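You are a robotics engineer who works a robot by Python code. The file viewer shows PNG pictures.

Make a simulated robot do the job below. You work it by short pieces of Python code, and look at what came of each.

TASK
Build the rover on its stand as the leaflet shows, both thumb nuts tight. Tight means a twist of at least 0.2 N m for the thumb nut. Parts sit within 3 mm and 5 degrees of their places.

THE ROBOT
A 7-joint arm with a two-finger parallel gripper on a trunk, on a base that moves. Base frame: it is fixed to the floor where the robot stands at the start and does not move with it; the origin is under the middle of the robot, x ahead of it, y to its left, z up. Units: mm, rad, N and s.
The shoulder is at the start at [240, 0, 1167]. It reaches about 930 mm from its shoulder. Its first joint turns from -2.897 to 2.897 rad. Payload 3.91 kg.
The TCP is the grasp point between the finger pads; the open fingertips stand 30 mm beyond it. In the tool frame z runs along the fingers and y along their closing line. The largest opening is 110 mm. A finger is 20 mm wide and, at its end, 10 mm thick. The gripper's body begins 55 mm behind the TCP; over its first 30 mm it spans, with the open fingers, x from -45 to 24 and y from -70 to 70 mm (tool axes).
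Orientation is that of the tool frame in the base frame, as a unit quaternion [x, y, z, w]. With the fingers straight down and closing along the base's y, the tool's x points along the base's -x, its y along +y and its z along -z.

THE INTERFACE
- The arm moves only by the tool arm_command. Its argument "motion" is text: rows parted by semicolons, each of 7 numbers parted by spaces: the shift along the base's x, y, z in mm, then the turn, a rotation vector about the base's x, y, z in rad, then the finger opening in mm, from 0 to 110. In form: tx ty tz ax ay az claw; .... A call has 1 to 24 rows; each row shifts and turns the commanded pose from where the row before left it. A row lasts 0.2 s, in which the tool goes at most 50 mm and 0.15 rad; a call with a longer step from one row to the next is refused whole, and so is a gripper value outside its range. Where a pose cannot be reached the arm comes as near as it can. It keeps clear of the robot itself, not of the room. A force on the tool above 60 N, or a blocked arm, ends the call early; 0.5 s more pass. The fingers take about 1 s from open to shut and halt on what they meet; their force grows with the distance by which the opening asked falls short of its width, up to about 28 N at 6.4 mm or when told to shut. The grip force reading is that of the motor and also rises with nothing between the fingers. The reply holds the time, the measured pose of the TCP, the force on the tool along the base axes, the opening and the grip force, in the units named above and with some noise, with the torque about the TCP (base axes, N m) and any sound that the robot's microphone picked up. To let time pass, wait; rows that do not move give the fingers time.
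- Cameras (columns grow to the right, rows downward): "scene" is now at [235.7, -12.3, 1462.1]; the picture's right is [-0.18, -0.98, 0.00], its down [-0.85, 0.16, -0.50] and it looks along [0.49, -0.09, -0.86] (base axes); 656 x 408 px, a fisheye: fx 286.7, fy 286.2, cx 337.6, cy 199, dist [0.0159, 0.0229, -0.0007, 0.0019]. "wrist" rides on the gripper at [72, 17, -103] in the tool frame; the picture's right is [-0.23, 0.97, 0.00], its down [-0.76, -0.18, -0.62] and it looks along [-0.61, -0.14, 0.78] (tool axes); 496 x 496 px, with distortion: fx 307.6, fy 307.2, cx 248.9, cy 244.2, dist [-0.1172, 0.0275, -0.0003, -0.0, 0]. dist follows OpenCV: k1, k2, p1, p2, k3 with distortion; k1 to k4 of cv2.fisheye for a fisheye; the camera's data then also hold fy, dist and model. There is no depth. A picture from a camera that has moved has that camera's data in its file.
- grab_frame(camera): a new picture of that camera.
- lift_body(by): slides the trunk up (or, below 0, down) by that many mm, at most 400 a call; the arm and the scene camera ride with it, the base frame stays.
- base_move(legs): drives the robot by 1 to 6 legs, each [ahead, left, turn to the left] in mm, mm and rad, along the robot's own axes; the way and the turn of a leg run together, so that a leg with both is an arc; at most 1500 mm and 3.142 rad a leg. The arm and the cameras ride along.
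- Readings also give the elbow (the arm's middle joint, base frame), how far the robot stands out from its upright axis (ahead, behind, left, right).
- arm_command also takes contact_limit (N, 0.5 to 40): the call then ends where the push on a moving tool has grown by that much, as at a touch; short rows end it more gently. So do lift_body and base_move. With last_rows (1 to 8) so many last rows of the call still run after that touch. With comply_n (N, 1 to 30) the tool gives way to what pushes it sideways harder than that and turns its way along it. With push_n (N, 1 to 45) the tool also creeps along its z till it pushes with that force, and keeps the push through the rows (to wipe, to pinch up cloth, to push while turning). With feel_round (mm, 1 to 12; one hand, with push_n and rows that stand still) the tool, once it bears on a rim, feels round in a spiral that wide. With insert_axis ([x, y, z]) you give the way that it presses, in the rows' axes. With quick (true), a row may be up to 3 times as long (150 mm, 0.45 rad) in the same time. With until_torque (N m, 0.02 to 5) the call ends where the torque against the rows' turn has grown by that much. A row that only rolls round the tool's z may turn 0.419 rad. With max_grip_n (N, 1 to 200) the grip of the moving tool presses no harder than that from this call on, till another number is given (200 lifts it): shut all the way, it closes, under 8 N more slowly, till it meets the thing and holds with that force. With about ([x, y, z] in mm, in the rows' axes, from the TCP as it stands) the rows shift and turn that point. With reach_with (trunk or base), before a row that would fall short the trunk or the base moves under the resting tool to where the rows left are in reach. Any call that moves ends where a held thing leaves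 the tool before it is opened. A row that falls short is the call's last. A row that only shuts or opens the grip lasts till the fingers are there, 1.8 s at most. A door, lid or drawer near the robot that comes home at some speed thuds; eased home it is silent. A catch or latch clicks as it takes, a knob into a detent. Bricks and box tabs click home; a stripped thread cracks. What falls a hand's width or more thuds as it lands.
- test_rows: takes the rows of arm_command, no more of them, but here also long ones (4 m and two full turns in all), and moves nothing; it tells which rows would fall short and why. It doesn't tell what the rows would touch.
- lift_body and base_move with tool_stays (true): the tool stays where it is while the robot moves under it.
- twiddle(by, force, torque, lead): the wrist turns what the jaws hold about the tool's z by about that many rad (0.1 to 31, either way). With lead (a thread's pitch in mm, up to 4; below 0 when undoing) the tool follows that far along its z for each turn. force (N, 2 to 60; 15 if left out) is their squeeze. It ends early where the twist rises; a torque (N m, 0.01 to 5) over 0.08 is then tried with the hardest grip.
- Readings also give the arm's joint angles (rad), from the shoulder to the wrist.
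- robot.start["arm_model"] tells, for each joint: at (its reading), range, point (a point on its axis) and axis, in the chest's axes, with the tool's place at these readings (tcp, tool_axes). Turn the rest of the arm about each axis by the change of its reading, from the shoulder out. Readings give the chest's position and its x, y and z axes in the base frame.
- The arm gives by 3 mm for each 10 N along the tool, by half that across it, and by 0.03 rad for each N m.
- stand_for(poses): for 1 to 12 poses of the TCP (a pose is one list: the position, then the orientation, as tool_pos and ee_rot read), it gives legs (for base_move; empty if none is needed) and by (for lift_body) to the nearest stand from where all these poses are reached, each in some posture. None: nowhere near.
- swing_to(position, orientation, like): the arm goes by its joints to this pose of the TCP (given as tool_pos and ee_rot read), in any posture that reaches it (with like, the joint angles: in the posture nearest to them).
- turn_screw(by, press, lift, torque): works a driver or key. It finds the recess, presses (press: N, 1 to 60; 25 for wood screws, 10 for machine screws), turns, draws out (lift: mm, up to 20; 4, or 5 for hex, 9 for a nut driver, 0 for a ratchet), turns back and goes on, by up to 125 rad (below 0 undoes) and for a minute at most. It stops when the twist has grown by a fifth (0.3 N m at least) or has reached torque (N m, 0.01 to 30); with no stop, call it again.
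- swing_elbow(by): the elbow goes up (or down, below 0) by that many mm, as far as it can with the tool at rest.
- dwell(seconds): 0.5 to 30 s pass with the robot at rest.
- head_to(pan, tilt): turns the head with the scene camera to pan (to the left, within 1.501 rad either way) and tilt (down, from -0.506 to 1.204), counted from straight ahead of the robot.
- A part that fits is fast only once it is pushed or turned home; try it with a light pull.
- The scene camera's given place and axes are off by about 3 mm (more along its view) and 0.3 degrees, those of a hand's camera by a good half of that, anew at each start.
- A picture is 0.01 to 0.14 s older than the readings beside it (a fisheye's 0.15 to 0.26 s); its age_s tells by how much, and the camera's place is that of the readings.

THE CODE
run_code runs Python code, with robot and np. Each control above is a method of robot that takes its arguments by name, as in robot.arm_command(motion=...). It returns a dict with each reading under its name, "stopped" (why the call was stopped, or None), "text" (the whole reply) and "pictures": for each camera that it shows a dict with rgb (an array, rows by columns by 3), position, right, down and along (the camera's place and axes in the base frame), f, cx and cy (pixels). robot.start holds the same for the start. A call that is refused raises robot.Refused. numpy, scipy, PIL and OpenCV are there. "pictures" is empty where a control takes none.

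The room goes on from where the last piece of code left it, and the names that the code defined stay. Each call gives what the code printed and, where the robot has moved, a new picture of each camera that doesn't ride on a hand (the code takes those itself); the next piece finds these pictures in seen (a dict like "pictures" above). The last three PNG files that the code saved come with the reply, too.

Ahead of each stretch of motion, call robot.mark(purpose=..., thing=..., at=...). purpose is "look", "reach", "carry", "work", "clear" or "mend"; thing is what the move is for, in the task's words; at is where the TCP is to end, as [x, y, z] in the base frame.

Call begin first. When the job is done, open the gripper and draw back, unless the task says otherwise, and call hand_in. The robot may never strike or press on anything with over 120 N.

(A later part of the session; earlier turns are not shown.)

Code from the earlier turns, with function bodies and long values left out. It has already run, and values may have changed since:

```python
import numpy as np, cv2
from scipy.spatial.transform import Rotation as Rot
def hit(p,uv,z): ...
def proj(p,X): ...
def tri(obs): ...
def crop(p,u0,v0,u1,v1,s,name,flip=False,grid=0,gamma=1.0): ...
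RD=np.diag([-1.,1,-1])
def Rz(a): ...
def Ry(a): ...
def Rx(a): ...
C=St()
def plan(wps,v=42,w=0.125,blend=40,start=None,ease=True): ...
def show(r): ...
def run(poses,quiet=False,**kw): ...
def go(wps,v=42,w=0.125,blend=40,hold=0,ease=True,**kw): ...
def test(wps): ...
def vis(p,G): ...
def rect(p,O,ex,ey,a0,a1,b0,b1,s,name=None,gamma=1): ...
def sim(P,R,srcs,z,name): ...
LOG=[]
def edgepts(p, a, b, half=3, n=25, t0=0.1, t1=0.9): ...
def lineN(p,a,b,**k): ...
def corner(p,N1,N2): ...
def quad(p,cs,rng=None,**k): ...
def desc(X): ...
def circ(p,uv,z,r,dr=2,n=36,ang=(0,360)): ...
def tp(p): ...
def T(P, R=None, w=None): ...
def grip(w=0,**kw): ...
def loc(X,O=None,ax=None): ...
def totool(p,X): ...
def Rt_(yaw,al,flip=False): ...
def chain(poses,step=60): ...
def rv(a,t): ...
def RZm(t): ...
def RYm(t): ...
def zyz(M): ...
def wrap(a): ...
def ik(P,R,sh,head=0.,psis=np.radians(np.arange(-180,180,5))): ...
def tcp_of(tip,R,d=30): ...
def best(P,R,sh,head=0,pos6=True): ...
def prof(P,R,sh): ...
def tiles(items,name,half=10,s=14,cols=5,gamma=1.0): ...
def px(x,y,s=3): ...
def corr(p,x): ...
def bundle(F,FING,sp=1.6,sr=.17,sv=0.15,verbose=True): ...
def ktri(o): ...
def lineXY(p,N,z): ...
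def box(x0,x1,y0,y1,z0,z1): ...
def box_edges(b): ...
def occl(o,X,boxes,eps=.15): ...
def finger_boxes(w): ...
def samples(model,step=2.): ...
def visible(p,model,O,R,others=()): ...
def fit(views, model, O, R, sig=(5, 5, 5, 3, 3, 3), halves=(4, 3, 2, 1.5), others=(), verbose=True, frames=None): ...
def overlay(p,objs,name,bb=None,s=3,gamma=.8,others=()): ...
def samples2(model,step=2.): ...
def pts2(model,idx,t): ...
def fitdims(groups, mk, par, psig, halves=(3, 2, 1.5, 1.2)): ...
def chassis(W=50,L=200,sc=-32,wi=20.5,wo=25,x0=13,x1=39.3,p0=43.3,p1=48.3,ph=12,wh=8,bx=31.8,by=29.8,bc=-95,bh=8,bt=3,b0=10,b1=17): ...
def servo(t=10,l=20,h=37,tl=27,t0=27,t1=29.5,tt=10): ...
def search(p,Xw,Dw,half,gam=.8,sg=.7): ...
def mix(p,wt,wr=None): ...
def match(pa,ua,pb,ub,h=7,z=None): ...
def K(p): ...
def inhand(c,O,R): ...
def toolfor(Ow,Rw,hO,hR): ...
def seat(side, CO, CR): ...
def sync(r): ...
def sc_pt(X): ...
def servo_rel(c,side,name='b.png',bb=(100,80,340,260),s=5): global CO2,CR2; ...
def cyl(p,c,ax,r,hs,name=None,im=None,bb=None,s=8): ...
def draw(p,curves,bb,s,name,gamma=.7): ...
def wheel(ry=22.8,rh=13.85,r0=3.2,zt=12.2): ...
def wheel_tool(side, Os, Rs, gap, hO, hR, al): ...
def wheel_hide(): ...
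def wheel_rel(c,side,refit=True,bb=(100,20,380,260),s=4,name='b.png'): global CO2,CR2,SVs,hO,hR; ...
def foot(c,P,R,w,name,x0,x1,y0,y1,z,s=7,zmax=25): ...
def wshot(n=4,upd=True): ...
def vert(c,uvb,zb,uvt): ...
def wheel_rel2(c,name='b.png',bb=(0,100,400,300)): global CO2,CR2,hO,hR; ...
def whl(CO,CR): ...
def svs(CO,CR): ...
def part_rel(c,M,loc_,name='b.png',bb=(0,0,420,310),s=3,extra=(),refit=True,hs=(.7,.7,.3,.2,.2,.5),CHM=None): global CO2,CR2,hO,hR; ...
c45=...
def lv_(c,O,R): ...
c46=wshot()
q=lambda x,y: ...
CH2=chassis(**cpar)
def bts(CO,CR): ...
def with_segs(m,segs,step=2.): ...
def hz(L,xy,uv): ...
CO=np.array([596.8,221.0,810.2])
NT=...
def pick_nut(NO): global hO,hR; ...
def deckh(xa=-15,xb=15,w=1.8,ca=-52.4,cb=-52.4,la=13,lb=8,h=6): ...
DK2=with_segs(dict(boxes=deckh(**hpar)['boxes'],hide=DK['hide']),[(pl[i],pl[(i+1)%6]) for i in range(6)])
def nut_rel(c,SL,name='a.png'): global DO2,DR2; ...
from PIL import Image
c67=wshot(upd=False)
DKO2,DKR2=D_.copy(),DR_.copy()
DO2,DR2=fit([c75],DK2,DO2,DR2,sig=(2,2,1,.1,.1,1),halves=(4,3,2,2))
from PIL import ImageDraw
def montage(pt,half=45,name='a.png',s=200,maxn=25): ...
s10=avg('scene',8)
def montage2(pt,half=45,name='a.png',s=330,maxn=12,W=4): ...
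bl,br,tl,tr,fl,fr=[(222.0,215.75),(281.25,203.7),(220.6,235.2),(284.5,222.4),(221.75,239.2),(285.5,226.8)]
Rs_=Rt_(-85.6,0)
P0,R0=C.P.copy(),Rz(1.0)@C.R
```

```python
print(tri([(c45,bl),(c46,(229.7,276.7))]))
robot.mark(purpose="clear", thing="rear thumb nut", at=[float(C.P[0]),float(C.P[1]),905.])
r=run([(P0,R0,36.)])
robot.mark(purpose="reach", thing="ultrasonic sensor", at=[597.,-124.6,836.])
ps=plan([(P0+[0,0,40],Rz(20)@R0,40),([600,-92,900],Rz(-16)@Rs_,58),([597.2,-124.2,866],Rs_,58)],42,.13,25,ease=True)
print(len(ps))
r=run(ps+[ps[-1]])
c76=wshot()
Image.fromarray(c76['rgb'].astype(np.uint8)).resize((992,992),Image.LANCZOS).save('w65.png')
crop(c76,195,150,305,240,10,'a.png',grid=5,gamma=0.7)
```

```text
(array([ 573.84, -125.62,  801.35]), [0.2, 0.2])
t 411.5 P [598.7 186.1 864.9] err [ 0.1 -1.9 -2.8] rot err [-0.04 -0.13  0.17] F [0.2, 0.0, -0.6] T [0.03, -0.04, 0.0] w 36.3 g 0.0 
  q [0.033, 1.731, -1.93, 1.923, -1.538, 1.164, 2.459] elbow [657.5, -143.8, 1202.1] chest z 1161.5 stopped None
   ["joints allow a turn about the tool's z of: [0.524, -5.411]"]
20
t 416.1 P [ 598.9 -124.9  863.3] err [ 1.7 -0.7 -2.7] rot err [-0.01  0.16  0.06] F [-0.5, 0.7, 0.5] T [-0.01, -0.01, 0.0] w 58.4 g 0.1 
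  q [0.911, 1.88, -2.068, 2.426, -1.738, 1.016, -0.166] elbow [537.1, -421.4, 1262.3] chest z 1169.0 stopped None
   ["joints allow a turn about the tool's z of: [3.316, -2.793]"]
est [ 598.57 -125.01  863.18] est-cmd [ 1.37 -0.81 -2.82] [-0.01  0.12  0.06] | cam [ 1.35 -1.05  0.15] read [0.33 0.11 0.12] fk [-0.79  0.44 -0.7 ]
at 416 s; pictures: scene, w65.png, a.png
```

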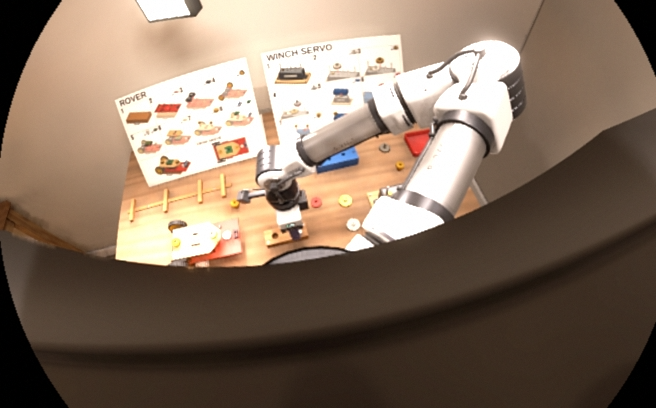

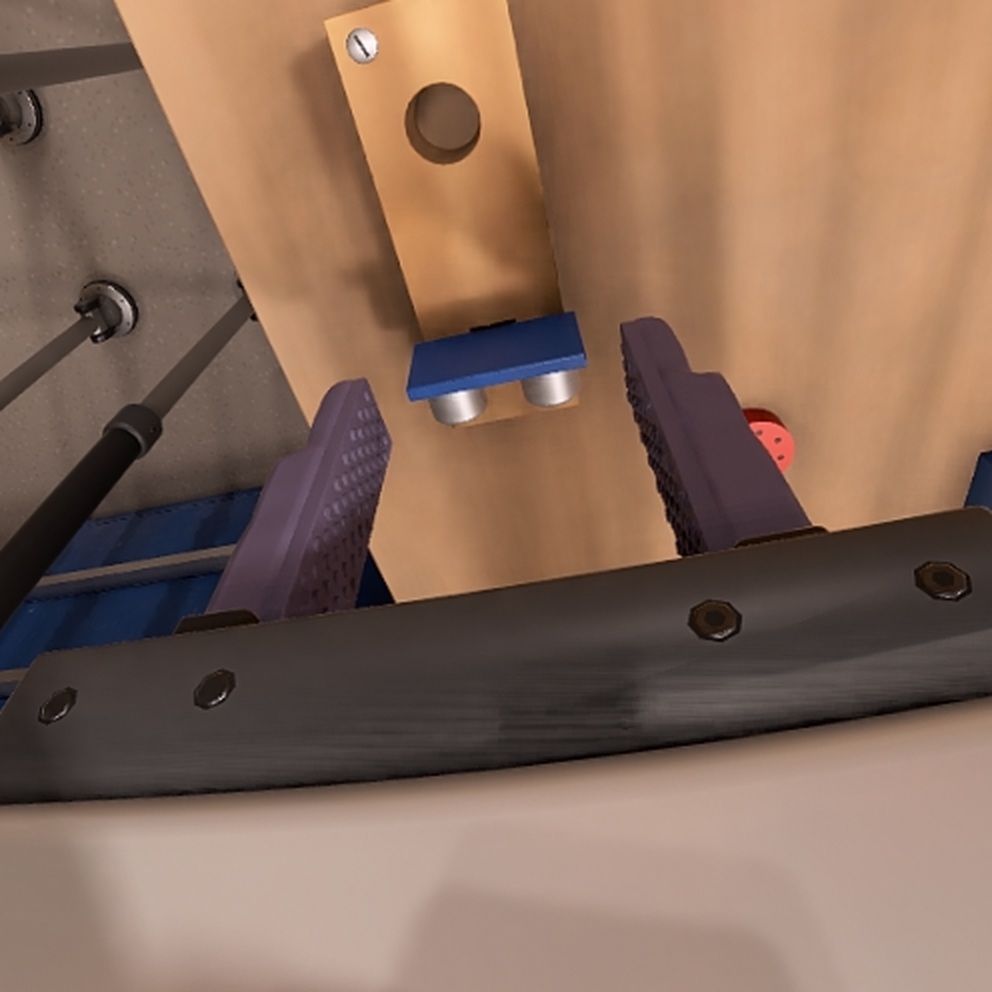

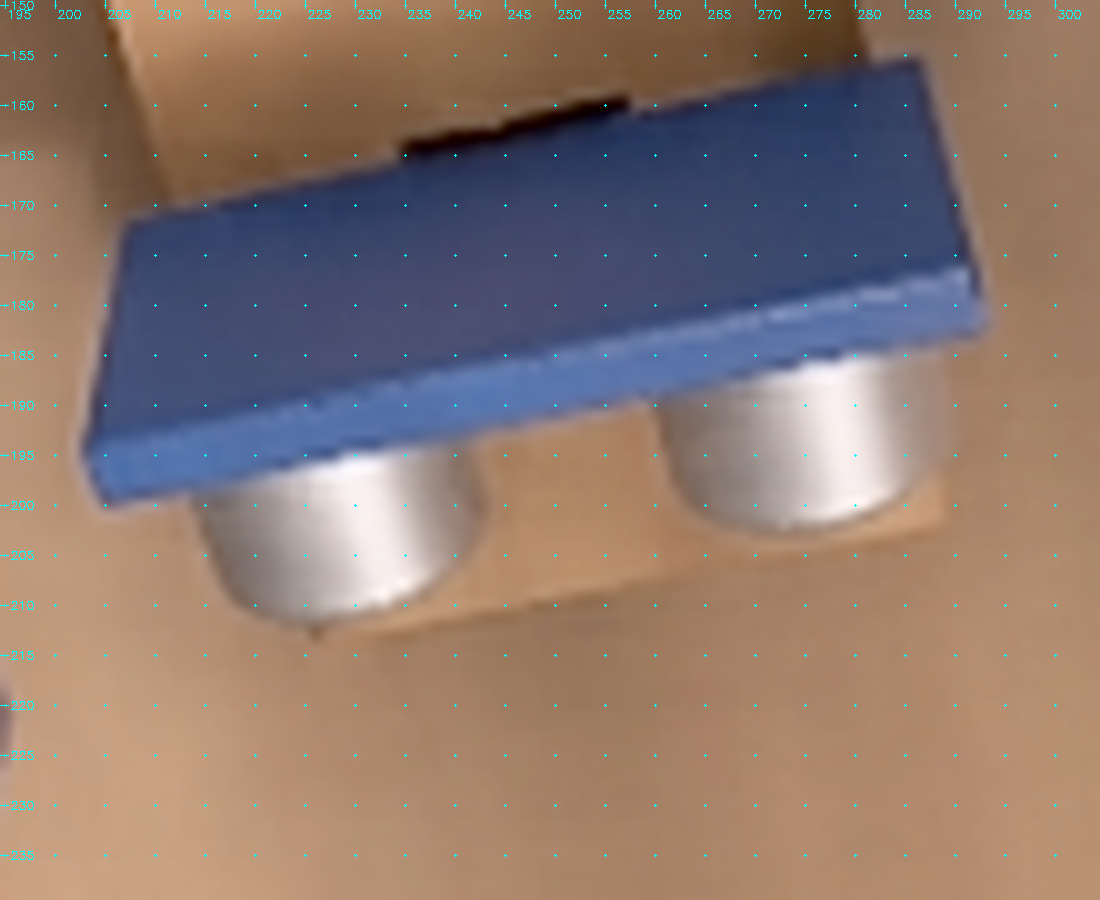

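```python
print(DK2.keys(), CH2.keys())
def mkUS(W=45.8,Tk=3.6,H=24.7): return {'boxes':[box(-W/2,W/2,-Tk/2,Tk/2,0,H)]}
par,ps_=fitdims([([c45,c46,c76],[597.1,-125.6,801.5],Rz(4.4),(2,2,1.5,1,.3,1))],mkUS,dict(W=45.8,Tk=3.6,H=24.7),1.0)
US=mkUS(**par);UO,UR=ps_[0]
UO,UR=fit([c76],US,UO,UR,sig=(2,2,.7,.5,.3,1),halves=(3,2,2))
overlay(c76,[(US,UO,UR)],'a.png',bb=(195,145,305,225),s=10)
print(np.degrees(Rot.from_matrix(UR).as_rotvec()))
for uv in ([233.8,163.8],[257,158.7]): print((hit(c76,uv,UO[2])-UO)@UR)
```

```text
dict_keys(['boxes', 'hide', 'S']) dict_keys(['boxes', 'hide', 'circles', 'S'])
{'W': 46.63, 'Tk': 4.0, 'H': 24.24} rms 0.56
[ 597.04 -126.94  798.75] [3.03 0.13 4.37]
fit [ 597.16 -126.65  799.18] shift [ 0.12  0.29  0.43  0.3   0.13 -0.07] sd [0.08 0.16 0.34 0.22 0.25 0.2 ] n 92 rms 0.49
[3.33 0.24 4.3 ]
[-6.96  3.13 -0.2 ]
[ 6.58  3.23 -0.17]
at 416 s; pictures: a.png
```

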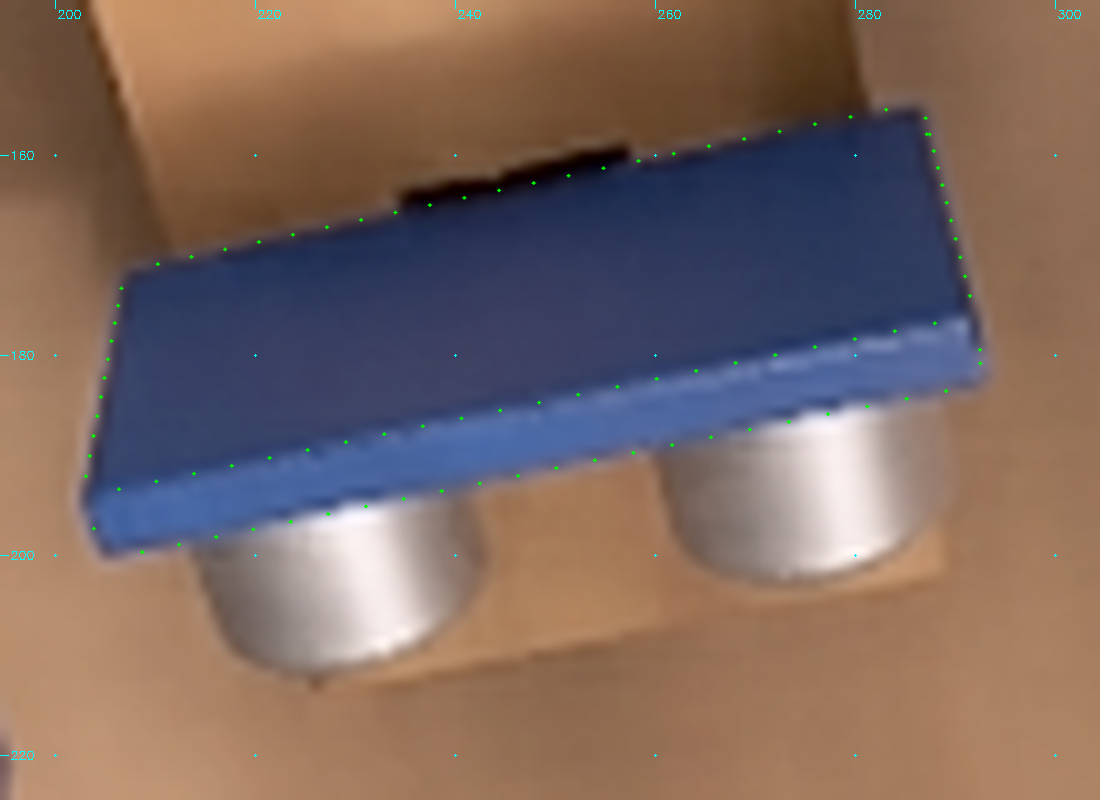

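```python
par,ps_=fitdims([([c45,c46,c76],[597.1,-125.6,801.6],Rz(4.4)@Rx(2.5),(2,2,.05,2,.3,1))],mkUS,dict(W=45.8,Tk=3.8,H=24.0),1.0)
US=mkUS(**par);UO,UR=ps_[0]
UO,UR=fit([c76],US,UO,UR,sig=(2,2,.7,1,.3,1),halves=(3,2,2));print(np.degrees(Rot.from_matrix(UR).as_rotvec()))
Ru=Rz(4.35)@Rx(2.7)@Rz(-90)@RD
print(np.degrees(Rot.from_matrix(Ru@Rs_.T).as_rotvec()))
gu=UO+UR@[0,0,5.5+29.3];print(gu)
r=go([T(gu,Ru,54)],v=14,hold=1)
c77=wshot()
UO,UR=fit([c77],US,UO,UR,sig=(2,2,1,2,.5,1),halves=(4,3,2,2));print(np.degrees(Rot.from_matrix(UR).as_rotvec()))
print('in tool',inhand(c77,UO,UR)[0])
overlay(c77,[(US,UO,UR)],'a.png',bb=(180,150,320,260),s=8)
```

```text
{'W': 46.26, 'Tk': 4.16, 'H': 21.69} rms 0.55
[ 597.16 -125.58  801.58] [6.72 0.04 4.53]
fit [ 597.27 -125.53  801.81] shift [ 0.11  0.05  0.23 -0.    0.05 -0.06] sd [0.08 0.17 0.37 0.28 0.27 0.21] n 88 rms 0.53
[6.72 0.08 4.46]
[ 2.69  0.21 -0.05]
[ 597.48 -129.6   836.38]
t 417.3 P [ 595.1 -129.7  836.6] err [-1.01 -0.91 -2.59] rot err [-0.03  0.09  0.33] F [0.0, -0.2, -0.3] T [0.0, -0.02, 0.0] w 54.3 g 0.1 
  q [0.937, 1.822, -2.136, 2.409, -1.822, 0.963, -0.182] elbow [535.8, -433.4, 1240.5] chest z 1169.1 stopped None
   ["joints allow a turn about the tool's z of: [3.665, -2.967]"]
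est [ 595.31 -129.24  836.6 ] est-cmd [-0.8  -0.44 -2.6 ] [0.04 0.14 0.26] | cam [ 0.86 -0.07 -0.47] read [-0.21 -0.46  0.  ] fk [-0.56  0.25 -0.19]
fit [ 596.42 -124.71  802.11] shift [-0.85  0.83  0.29 -0.09  0.05  0.05] sd [0.09 0.15 0.32 0.26 0.39 0.24] n 87 rms 0.63
[6.63 0.14 4.51]
in tool [ 2.78  1.47 34.66]
at 417 s; pictures: scene, a.png
```

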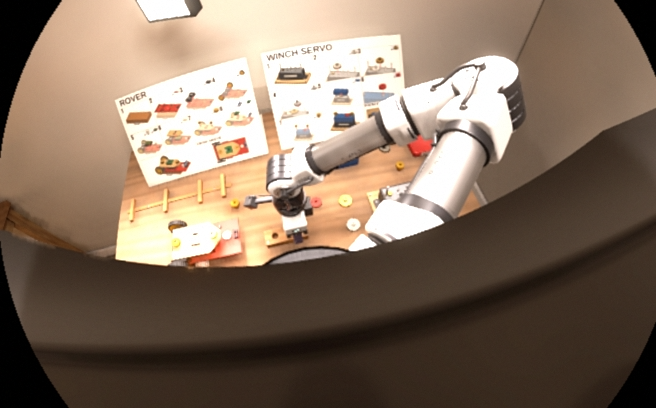

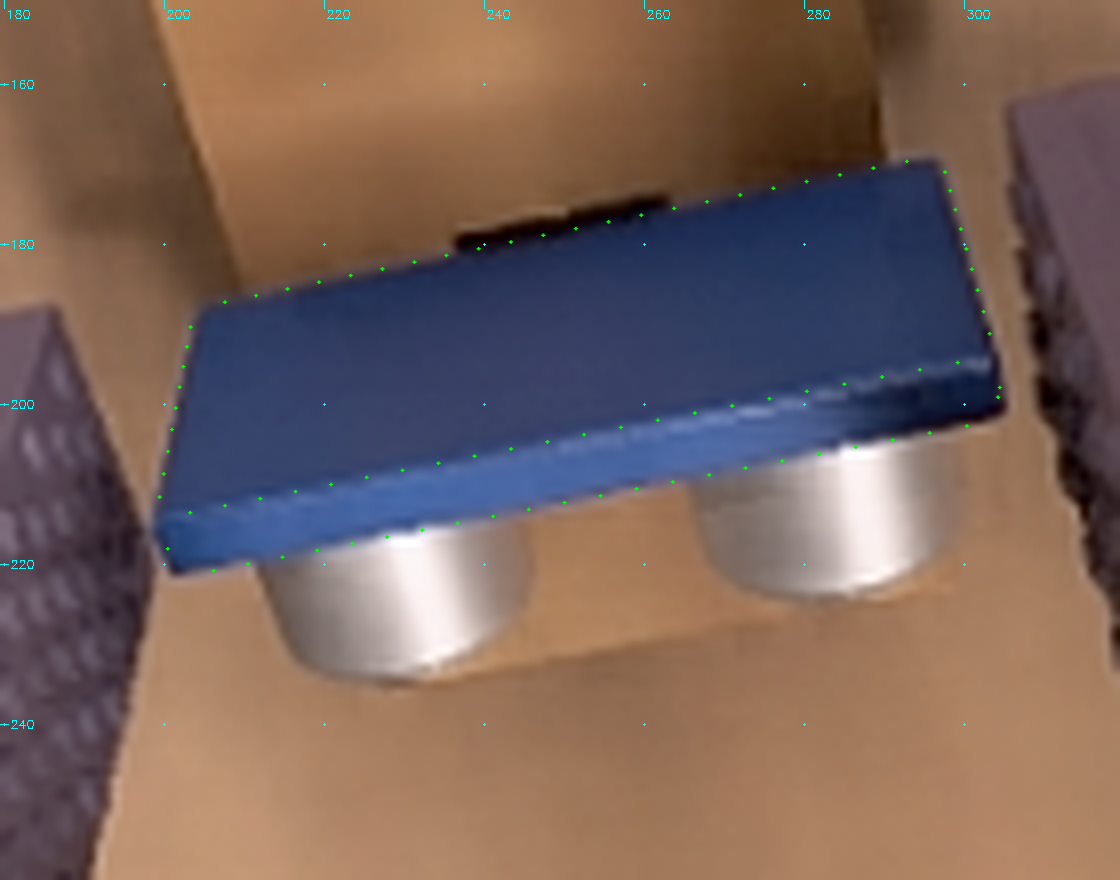

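```python
for vs in ([c77],[c76],[c45]):
    par_,pp=fitdims([(vs,UO,UR,(3,3,3,10,1,1))],lambda Tk,H:mkUS(46.0,Tk,H),dict(Tk=4.0,H=22.0),5.0,halves=(3,2,1.5,1.5,1.5))
par_,pp=fitdims([([c45,c46,c76,c77],UO,UR,(3,3,3,10,1,1))],mkUS,dict(W=46,Tk=4.0,H=22.0),5.0,halves=(3,2,1.5,1.5,1.5))
```

```text
{'Tk': 3.89, 'H': 23.66} rms 0.41
[ 596.44 -124.84  801.64] [3.63 0.35 4.33]
{'Tk': 3.85, 'H': 24.39} rms 0.45
[ 597.26 -125.71  801.2 ] [2.83 0.57 4.15]
{'Tk': 4.05, 'H': 23.45} rms 0.29
[ 597.04 -125.56  801.1 ] [3.42 0.52 4.13]
{'W': 46.02, 'Tk': 4.43, 'H': 20.22} rms 0.79
[ 597.08 -124.56  802.63] [10.98  0.07  4.55]
at 417 s; pictures: none, as the robot has not moved
```

```python
US=mkUS(46.0,3.9,23.8)
UO,UR=fit([c77],US,[596.44,-124.84,801.6],Rz(4.3)@Rx(3.3),sig=(2,2,1,1,.5,1),halves=(3,2,2))
mid=UO+UR@[0,0,14];dd=(mid-c77['Pt'])@c77['Rt'];print(dd)
Pc=C.P+c77['Rt']@[dd[0]*.8,dd[1]*.85,0.5];Rc=Rz(-0.2)@Rx(0.4)@C.R
r=run([(Pc,Rc,54.),(Pc,Rc,50.),(Pc,Rc,34.),(Pc,Rc,34.),(Pc,Rc,34.)])
c78=wshot()
UO,UR=fit([c78],US,UO,UR,sig=(2,2,1,2,.5,1),halves=(4,3,2,2));print(np.degrees(Rot.from_matrix(UR).as_rotvec()))
hO,hR=inhand(c78,UO,UR);print('in tool',hO)
overlay(c78,[(US,UO,UR)],'a.png',bb=(180,150,320,260),s=8)
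```

```text
fit [ 596.46 -124.87  801.54] shift [ 0.02 -0.03 -0.06  0.17  0.17  0.05] sd [0.08 0.13 0.28 0.22 0.33 0.22] n 88 rms 0.56
[ 2.4   1.53 21.22]
t 418.8 P [ 597.7 -126.4  835.8] err [ 0.45  0.36 -2.99] rot err [ 0.06  0.13 -0.12] F [0.9, 0.4, -0.9] T [0.0, 0.0, -0.05] w 44.9 g 27.6 
  q [0.935, 1.815, -2.135, 2.403, -1.824, 0.958, -0.175] elbow [533.8, -435.5, 1239.6] chest z 1169.0 stopped None
   ['mean force: [0.27, 0.25, 0.12]', "joints allow a turn about the tool's z of: [3.665, -2.967]"]
est [ 597.2  -126.55  835.65] est-cmd [-0.05  0.2  -3.14] [ 0.11  0.09 -0.08] | cam [ 0.4  -0.57 -0.33] read [0.5  0.15 0.15] fk [-0.57  0.3  -0.48]
fit [ 597.11 -124.83  801.52] shift [ 0.66  0.05 -0.02  0.11 -0.21  0.17] sd [0.12 0.18 0.37 0.24 0.39 0.25] n 89 rms 0.66
[3.58 0.08 4.53]
in tool [-0.18 -0.01 34.17]
at 419 s; pictures: scene, a.png
```

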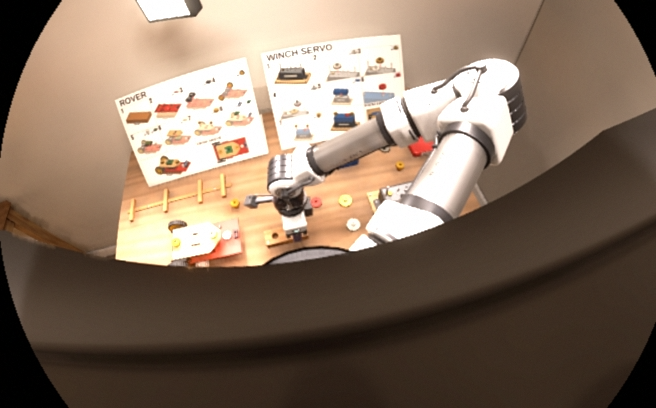

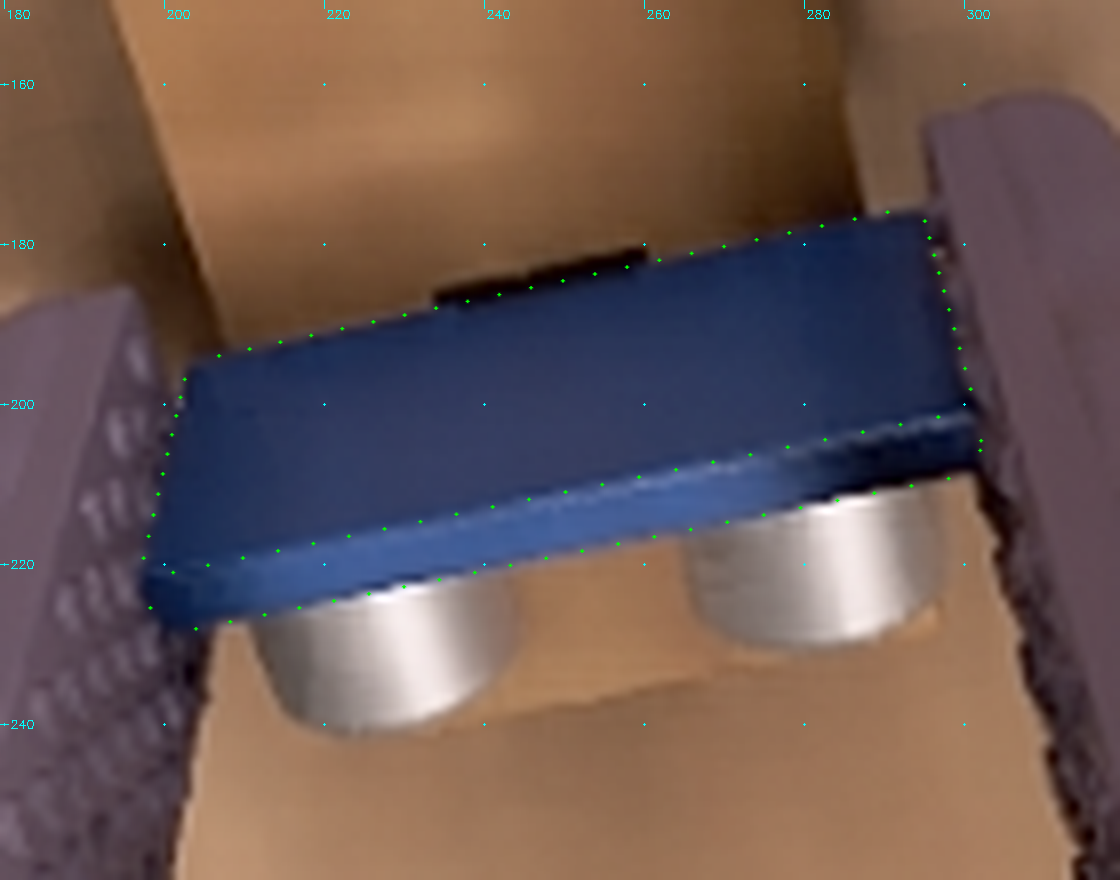

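```python
NUTS=[(NT,DO2+DR2@[0.3,-104.4,0],np.eye(3)),(NT,DO2+DR2@[-.7,0,0],np.eye(3))]
CO2,CR2=fit([c67],CH2,CO+[2,-1,0.5],Rz(3.3),sig=(3,3,1,.1,.1,1),halves=(5,4,3,2,2),others=[(DK2,DKO2,DKR2)]+NUTS)
print(np.degrees(Rot.from_matrix(CR2).as_rotvec()))
SK=np.array([0,-190,10.])
sock=CO2+CR2@SK;print(sock)
Pg,Rg=toolfor(sock,Rz(3.3),hO,hR);print(Pg,np.degrees(Rot.from_matrix(Rg@Rs_.T).as_rotvec()))
robot.mark(purpose="carry", thing="ultrasonic sensor", at=[float(v) for v in Pg])
up=-C.R[:,2]
w1=T(Pg+[0,0,22],Rg,34.)
r=run([(C.P+up*4,C.R,34.),(C.P+up*12,C.R,34.)],quiet=True) if False else None
ps=[(C.P+up*3,C.R,34.),(C.P+up*10,C.R,34.)]
ps+=[(C.P+up*24,C.R,34.)]
P_,R_=C.P.copy(),C.R.copy()
C.P=P_+up*24
ps+=plan([(P_+up*52,None,34.),(w1[0]+[0,-10,10],w1[1],34.),w1],36,.125,22,ease=True)
C.P=P_
for p in ps: print(np.round(p[0]))
r=run(ps+[ps[-1]])
c79=wshot()
Image.fromarray(c79['rgb'].astype(np.uint8)).resize((992,992),Image.LANCZOS).save('w65.png')
crop(c79,180,130,320,260,8,'a.png',grid=10,gamma=0.7)
```

```text
fit [598.1  219.31 810.51] shift [-0.7  -0.69 -0.19  0.04  0.24  0.19] sd [0.05 0.04 0.26 0.08 0.08 0.02] n 417 rms 0.82
[0.05 0.24 3.49]
[609.69  29.65 820.32]
[609.65  30.05 854.49] [-0.37 -0.07 -1.62]
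[ 597. -127.  842.]
[ 597. -127.  849.]
[ 597. -128.  863.]
[ 597. -129.  877.]
[ 599. -110.  891.]
[602. -74. 890.]
[605. -38. 890.]
[608.  -2. 890.]
[610.  22. 887.]
[610.  30. 880.]
t 421.2 P [610.3  28.1 874.6] err [ 0.6  -1.75 -5.03] rot err [ 0.08 -0.11 -0.11] F [-0.7, -0.3, 0.1] T [0.0, -0.01, 0.01] w 44.9 g 28.0 
  q [0.456, 1.806, -1.967, 2.239, -1.628, 1.124, 0.129] elbow [630.9, -291.7, 1239.9] chest z 1169.1 stopped None
   ["joints allow a turn about the tool's z of: [2.793, -2.967]"]
est [609.96  28.54 875.1 ] est-cmd [ 0.26 -1.31 -4.53] [ 0.1  -0.05 -0.08] | cam [ 0.6  -0.49 -0.68] read [ 0.34 -0.44 -0.5 ] fk [-0.54  0.34 -0.11]
at 421 s; pictures: scene, w65.png, a.png
```

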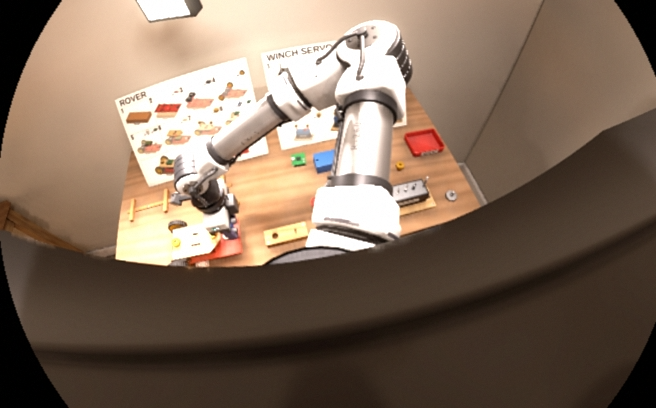

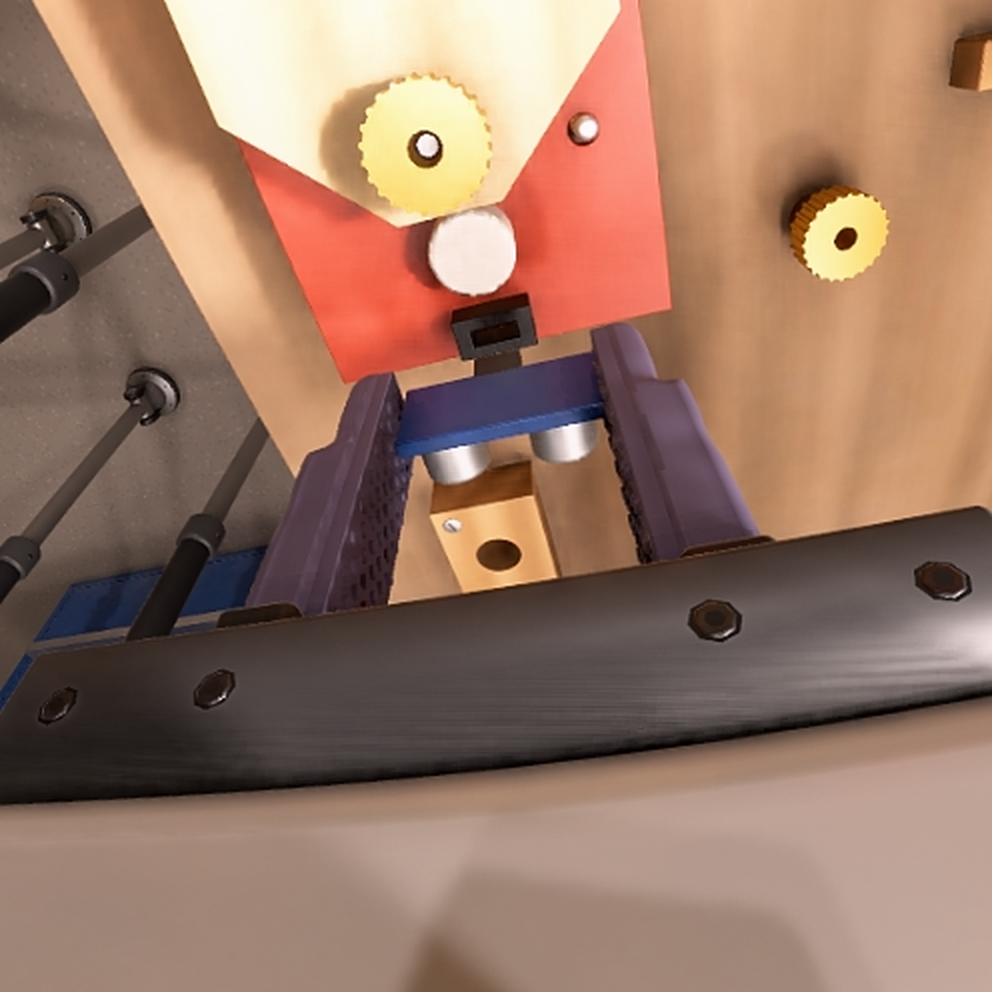

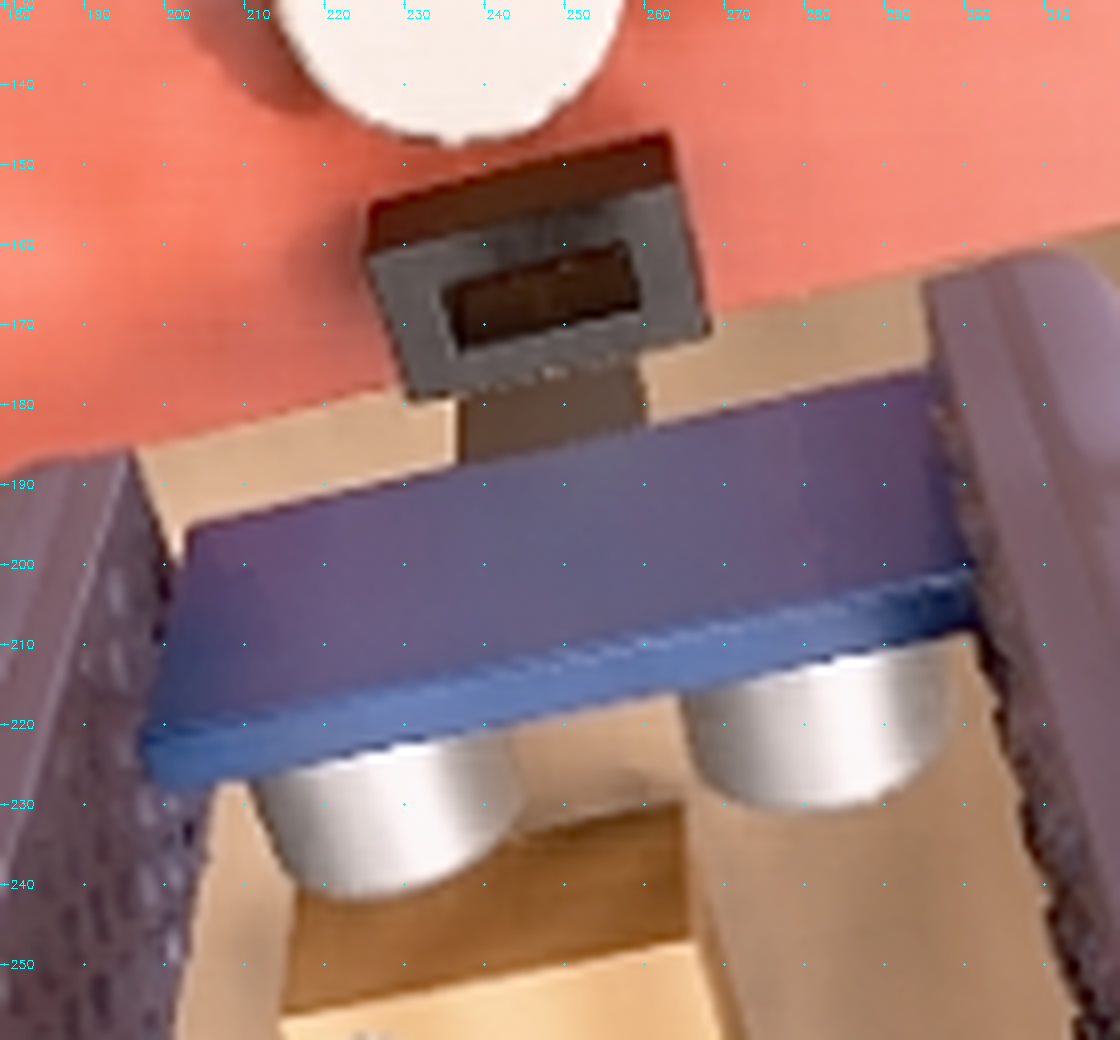

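```python
US2={'boxes':[box(-23,23,-1.95,1.95,0,23.8),box(-5.75,5.75,-1.6,1.6,-9,0)]}
def sens_rel(c,name='a.png',refit=True):
    global CO2,CR2,hO,hR
    Ow,Rw=c['Pt']+c['Rt']@hO,c['Rt']@hR
    if refit: Ow,Rw=fit([c],US,Ow,Rw,sig=(.7,.7,.3,1,.3,.5),halves=(3,2,2));hO,hR=inhand(c,Ow,Rw)
    DOx=CO2+CR2@[0.3,-33,24.3]
    oth=[(US2,Ow,Rw),(DK2,DOx,CR2),(NT,DOx+CR2@[0,-104.4,0],np.eye(3)),({'boxes':[box(-11,11,-11,11,0,12)]},CO2+CR2@[0,-167.2,0],CR2)]
    CO2,CR2=fit([c],CH2,CO2,CR2,sig=(2,2,1,.2,.2,.5),halves=(4,3,2,2),others=oth)
    d=(Ow-CO2)@CR2-SK;tb=(Ow+Rw@[0,0,-9]-CO2)@CR2-SK
    print('pcb bottom rel socket',d,'tab end',tb,np.degrees(Rot.from_matrix(Rw@CR2.T).as_rotvec()))
    overlay(c,[(US2,Ow,Rw),(CH2,CO2,CR2)],name,bb=(160,120,345,250),s=7,gamma=.7,others=oth[1:]);return d,Rw
d,Rw=sens_rel(c79)
for uv in ([234.3,165],[257.6,159.3],[259.7,168],[237,173.7]): print((hit(c79,uv,(CO2+CR2@SK)[2])-CO2)@CR2)
```

```text
fit [610.06  27.96 840.91] shift [-0.02 -0.17 -0.02 -0.25  0.06  0.01] sd [0.11 0.14 0.24 0.21 0.26 0.2 ] n 89 rms 0.49
fit [596.78 219.95 809.97] shift [-1.31  0.65 -0.53  0.04  0.18  0.39] sd [0.25 0.1  0.43 0.15 0.16 0.08] n 158 rms 0.61
pcb bottom rel socket [ 0.04 -2.39 21.3 ] tab end [ 0.11 -2.45 12.3 ] [-0.34 -0.49 -0.57]
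[  -6.61 -187.64    9.95]
[   6.38 -187.52   10.04]
[   6.34 -192.73   10.05]
[  -6.56 -192.99    9.96]
at 421 s; pictures: a.png
```

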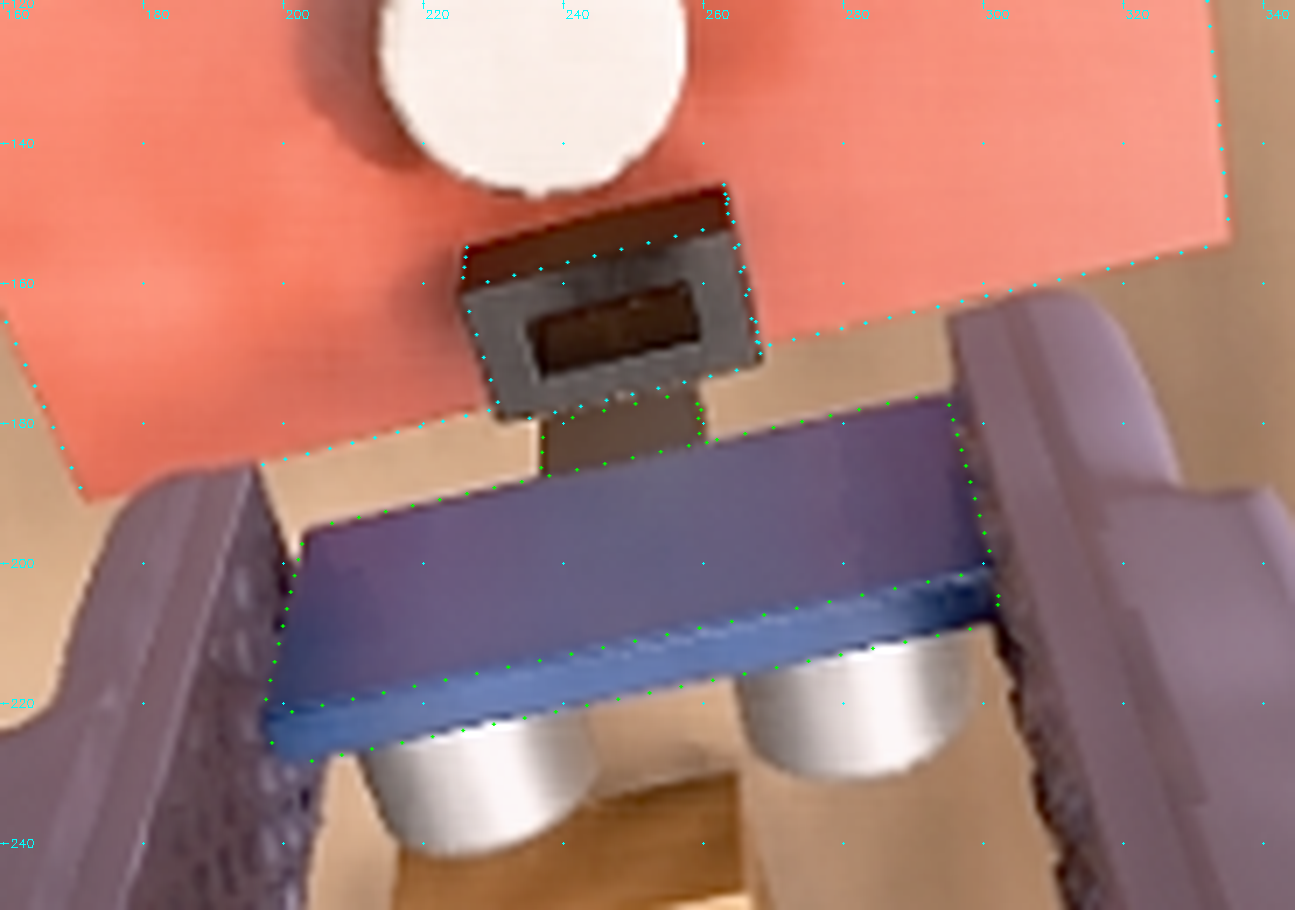

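```python
SK=np.array([-0.1,-190.2,10.])
d=d+[0.1,0.2,0]
Pn=C.P+CR2@([0,0,11.5]-d);Rn2=Rz(0.5)@Ry(0.25)@C.R
r=go([(Pn,Rn2,34.)],v=7,hold=1)
c80=wshot();d,Rw=sens_rel(c80)
```

```text
t 422.4 P [611.4  31.1 866.9] err [ 2.05 -0.94 -2.93] rot err [ 0.07  0.13 -0.04] F [-0.4, -0.2, 0.2] T [0.0, -0.01, 0.02] w 44.9 g 27.7 
  q [0.447, 1.791, -1.983, 2.225, -1.637, 1.117, 0.119] elbow [631.8, -290.3, 1235.6] chest z 1169.0 stopped None
   ["joints allow a turn about the tool's z of: [2.967, -2.967]"]
est [610.73  30.66 867.47] est-cmd [ 1.39 -1.38 -2.37] [ 0.13  0.15 -0.1 ] | cam [ 0.74 -0.57  0.53] read [ 0.67  0.44 -0.57] fk [-0.62 -0.18 -0.42]
fit [610.57  30.14 833.27] shift [-0.    0.04 -0.    0.07  0.03  0.02] sd [0.1  0.14 0.24 0.21 0.25 0.2 ] n 89 rms 0.43
fit [597.34 219.51 809.8 ] shift [ 0.56 -0.44 -0.17 -0.18  0.19 -0.01] sd [0.24 0.11 0.43 0.15 0.17 0.08] n 137 rms 0.58
pcb bottom rel socket [ 0.26  0.34 13.27] tab end [0.29 0.33 4.27] [-0.06 -0.2  -0.05]
at 422 s; pictures: scene, a.png
```

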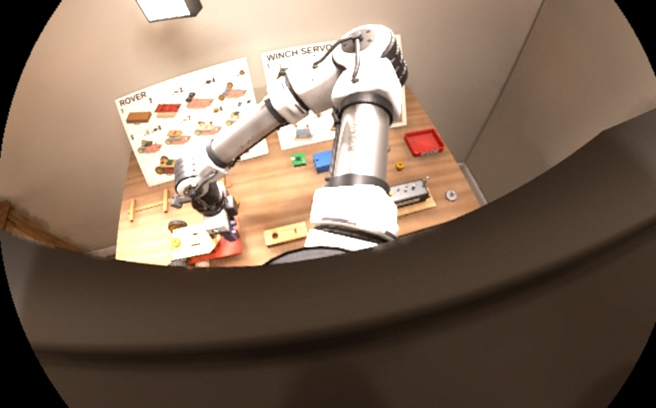

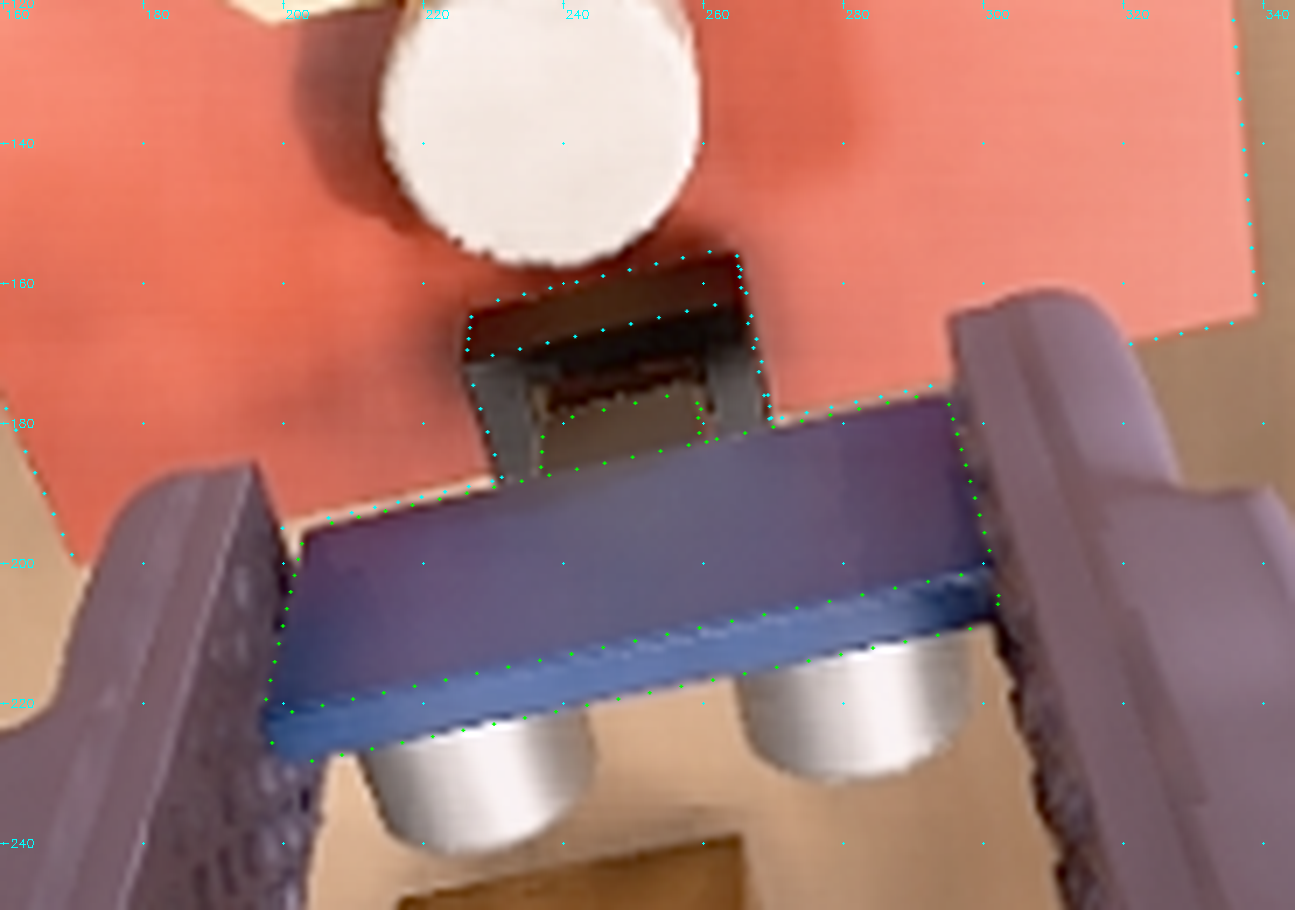

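```python
Pn=C.P+CR2@[-0.3,-0.3,-4]
r=run([(Pn,C.R,34.),(Pn+[0,0,-4],C.R,34.),(Pn+[0,0,-8],C.R,34.),(Pn+[0,0,-11],C.R,34.)],contact_limit=4)
print([l for l in r['text'].split('\n') if 'heard' in l or 'sound' in l])
c81=wshot(upd=False);d,Rw=sens_rel(c81)
```

```text
t 423.7 P [610.1  31.  861.4] err [0. 0. 0.] rot err [0. 0. 0.] F [0.4, -0.4, -0.1] T [-0.03, 0.0, -0.02] w 44.9 g 28.6 
  q [0.442, 1.78, -1.995, 2.22, -1.651, 1.112, 0.124] elbow [635.8, -288.4, 1229.5] chest z 1169.0 stopped stopped in row 4: the force on the tool changed by as much as was asked; the commanded pose now lies on the row's line, as far along as the tool got
   ["joints allow a turn about the tool's z of: [2.967, -3.142]", "stopped in row 4: the force on the tool changed by as much as was asked; the commanded pose now lies on the row's line, as far along as the tool got"]
[]
est [609.8   30.79 861.25] est-cmd [-0.3  -0.21 -0.15] [ 0.12  0.07 -0.08] | cam [ 0.06 -0.77 -0.22] read [0.3  0.21 0.15] fk [-0.28  0.31  0.02]
fit [609.63  30.3  827.02] shift [ 0.03 -0.   -0.04  0.05 -0.02 -0.  ] sd [0.1  0.14 0.24 0.2  0.25 0.2 ] n 88 rms 0.43
fit [597.36 219.63 809.17] shift [ 0.02  0.12 -0.64 -0.09  0.12 -0.11] sd [0.24 0.11 0.43 0.15 0.16 0.08] n 117 rms 0.55
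pcb bottom rel socket [-0.3   0.43  7.39] tab end [-0.26  0.45 -1.61] [ 0.14 -0.29  0.03]
at 424 s; pictures: scene, a.png
```

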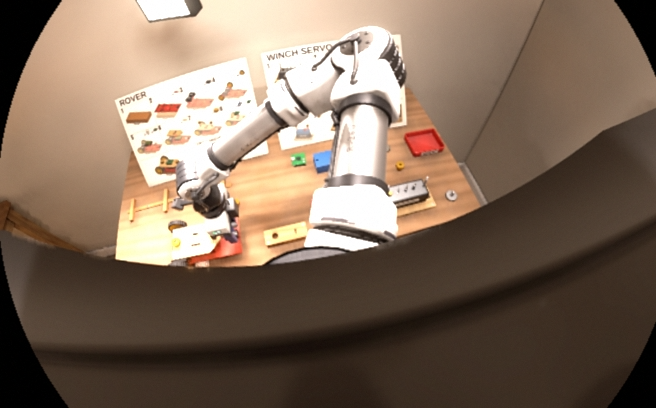

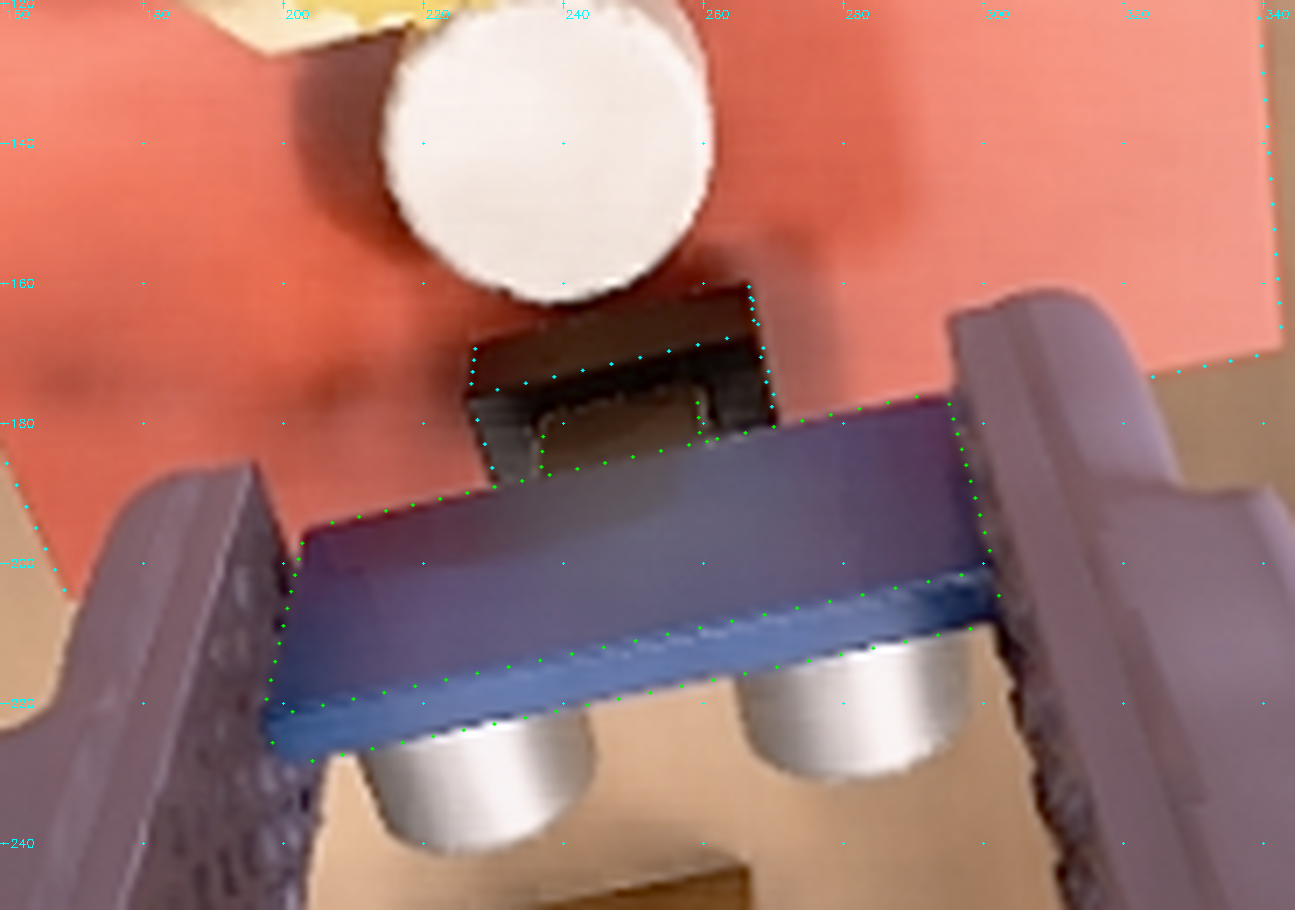

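```python
crop(c81,220,155,280,200,18,'a.png',grid=5,gamma=0.45)
crop(c80,220,150,280,195,18,'b.png',grid=5,gamma=0.45)
```

```text
at 424 s; pictures: a.png, b.png
```

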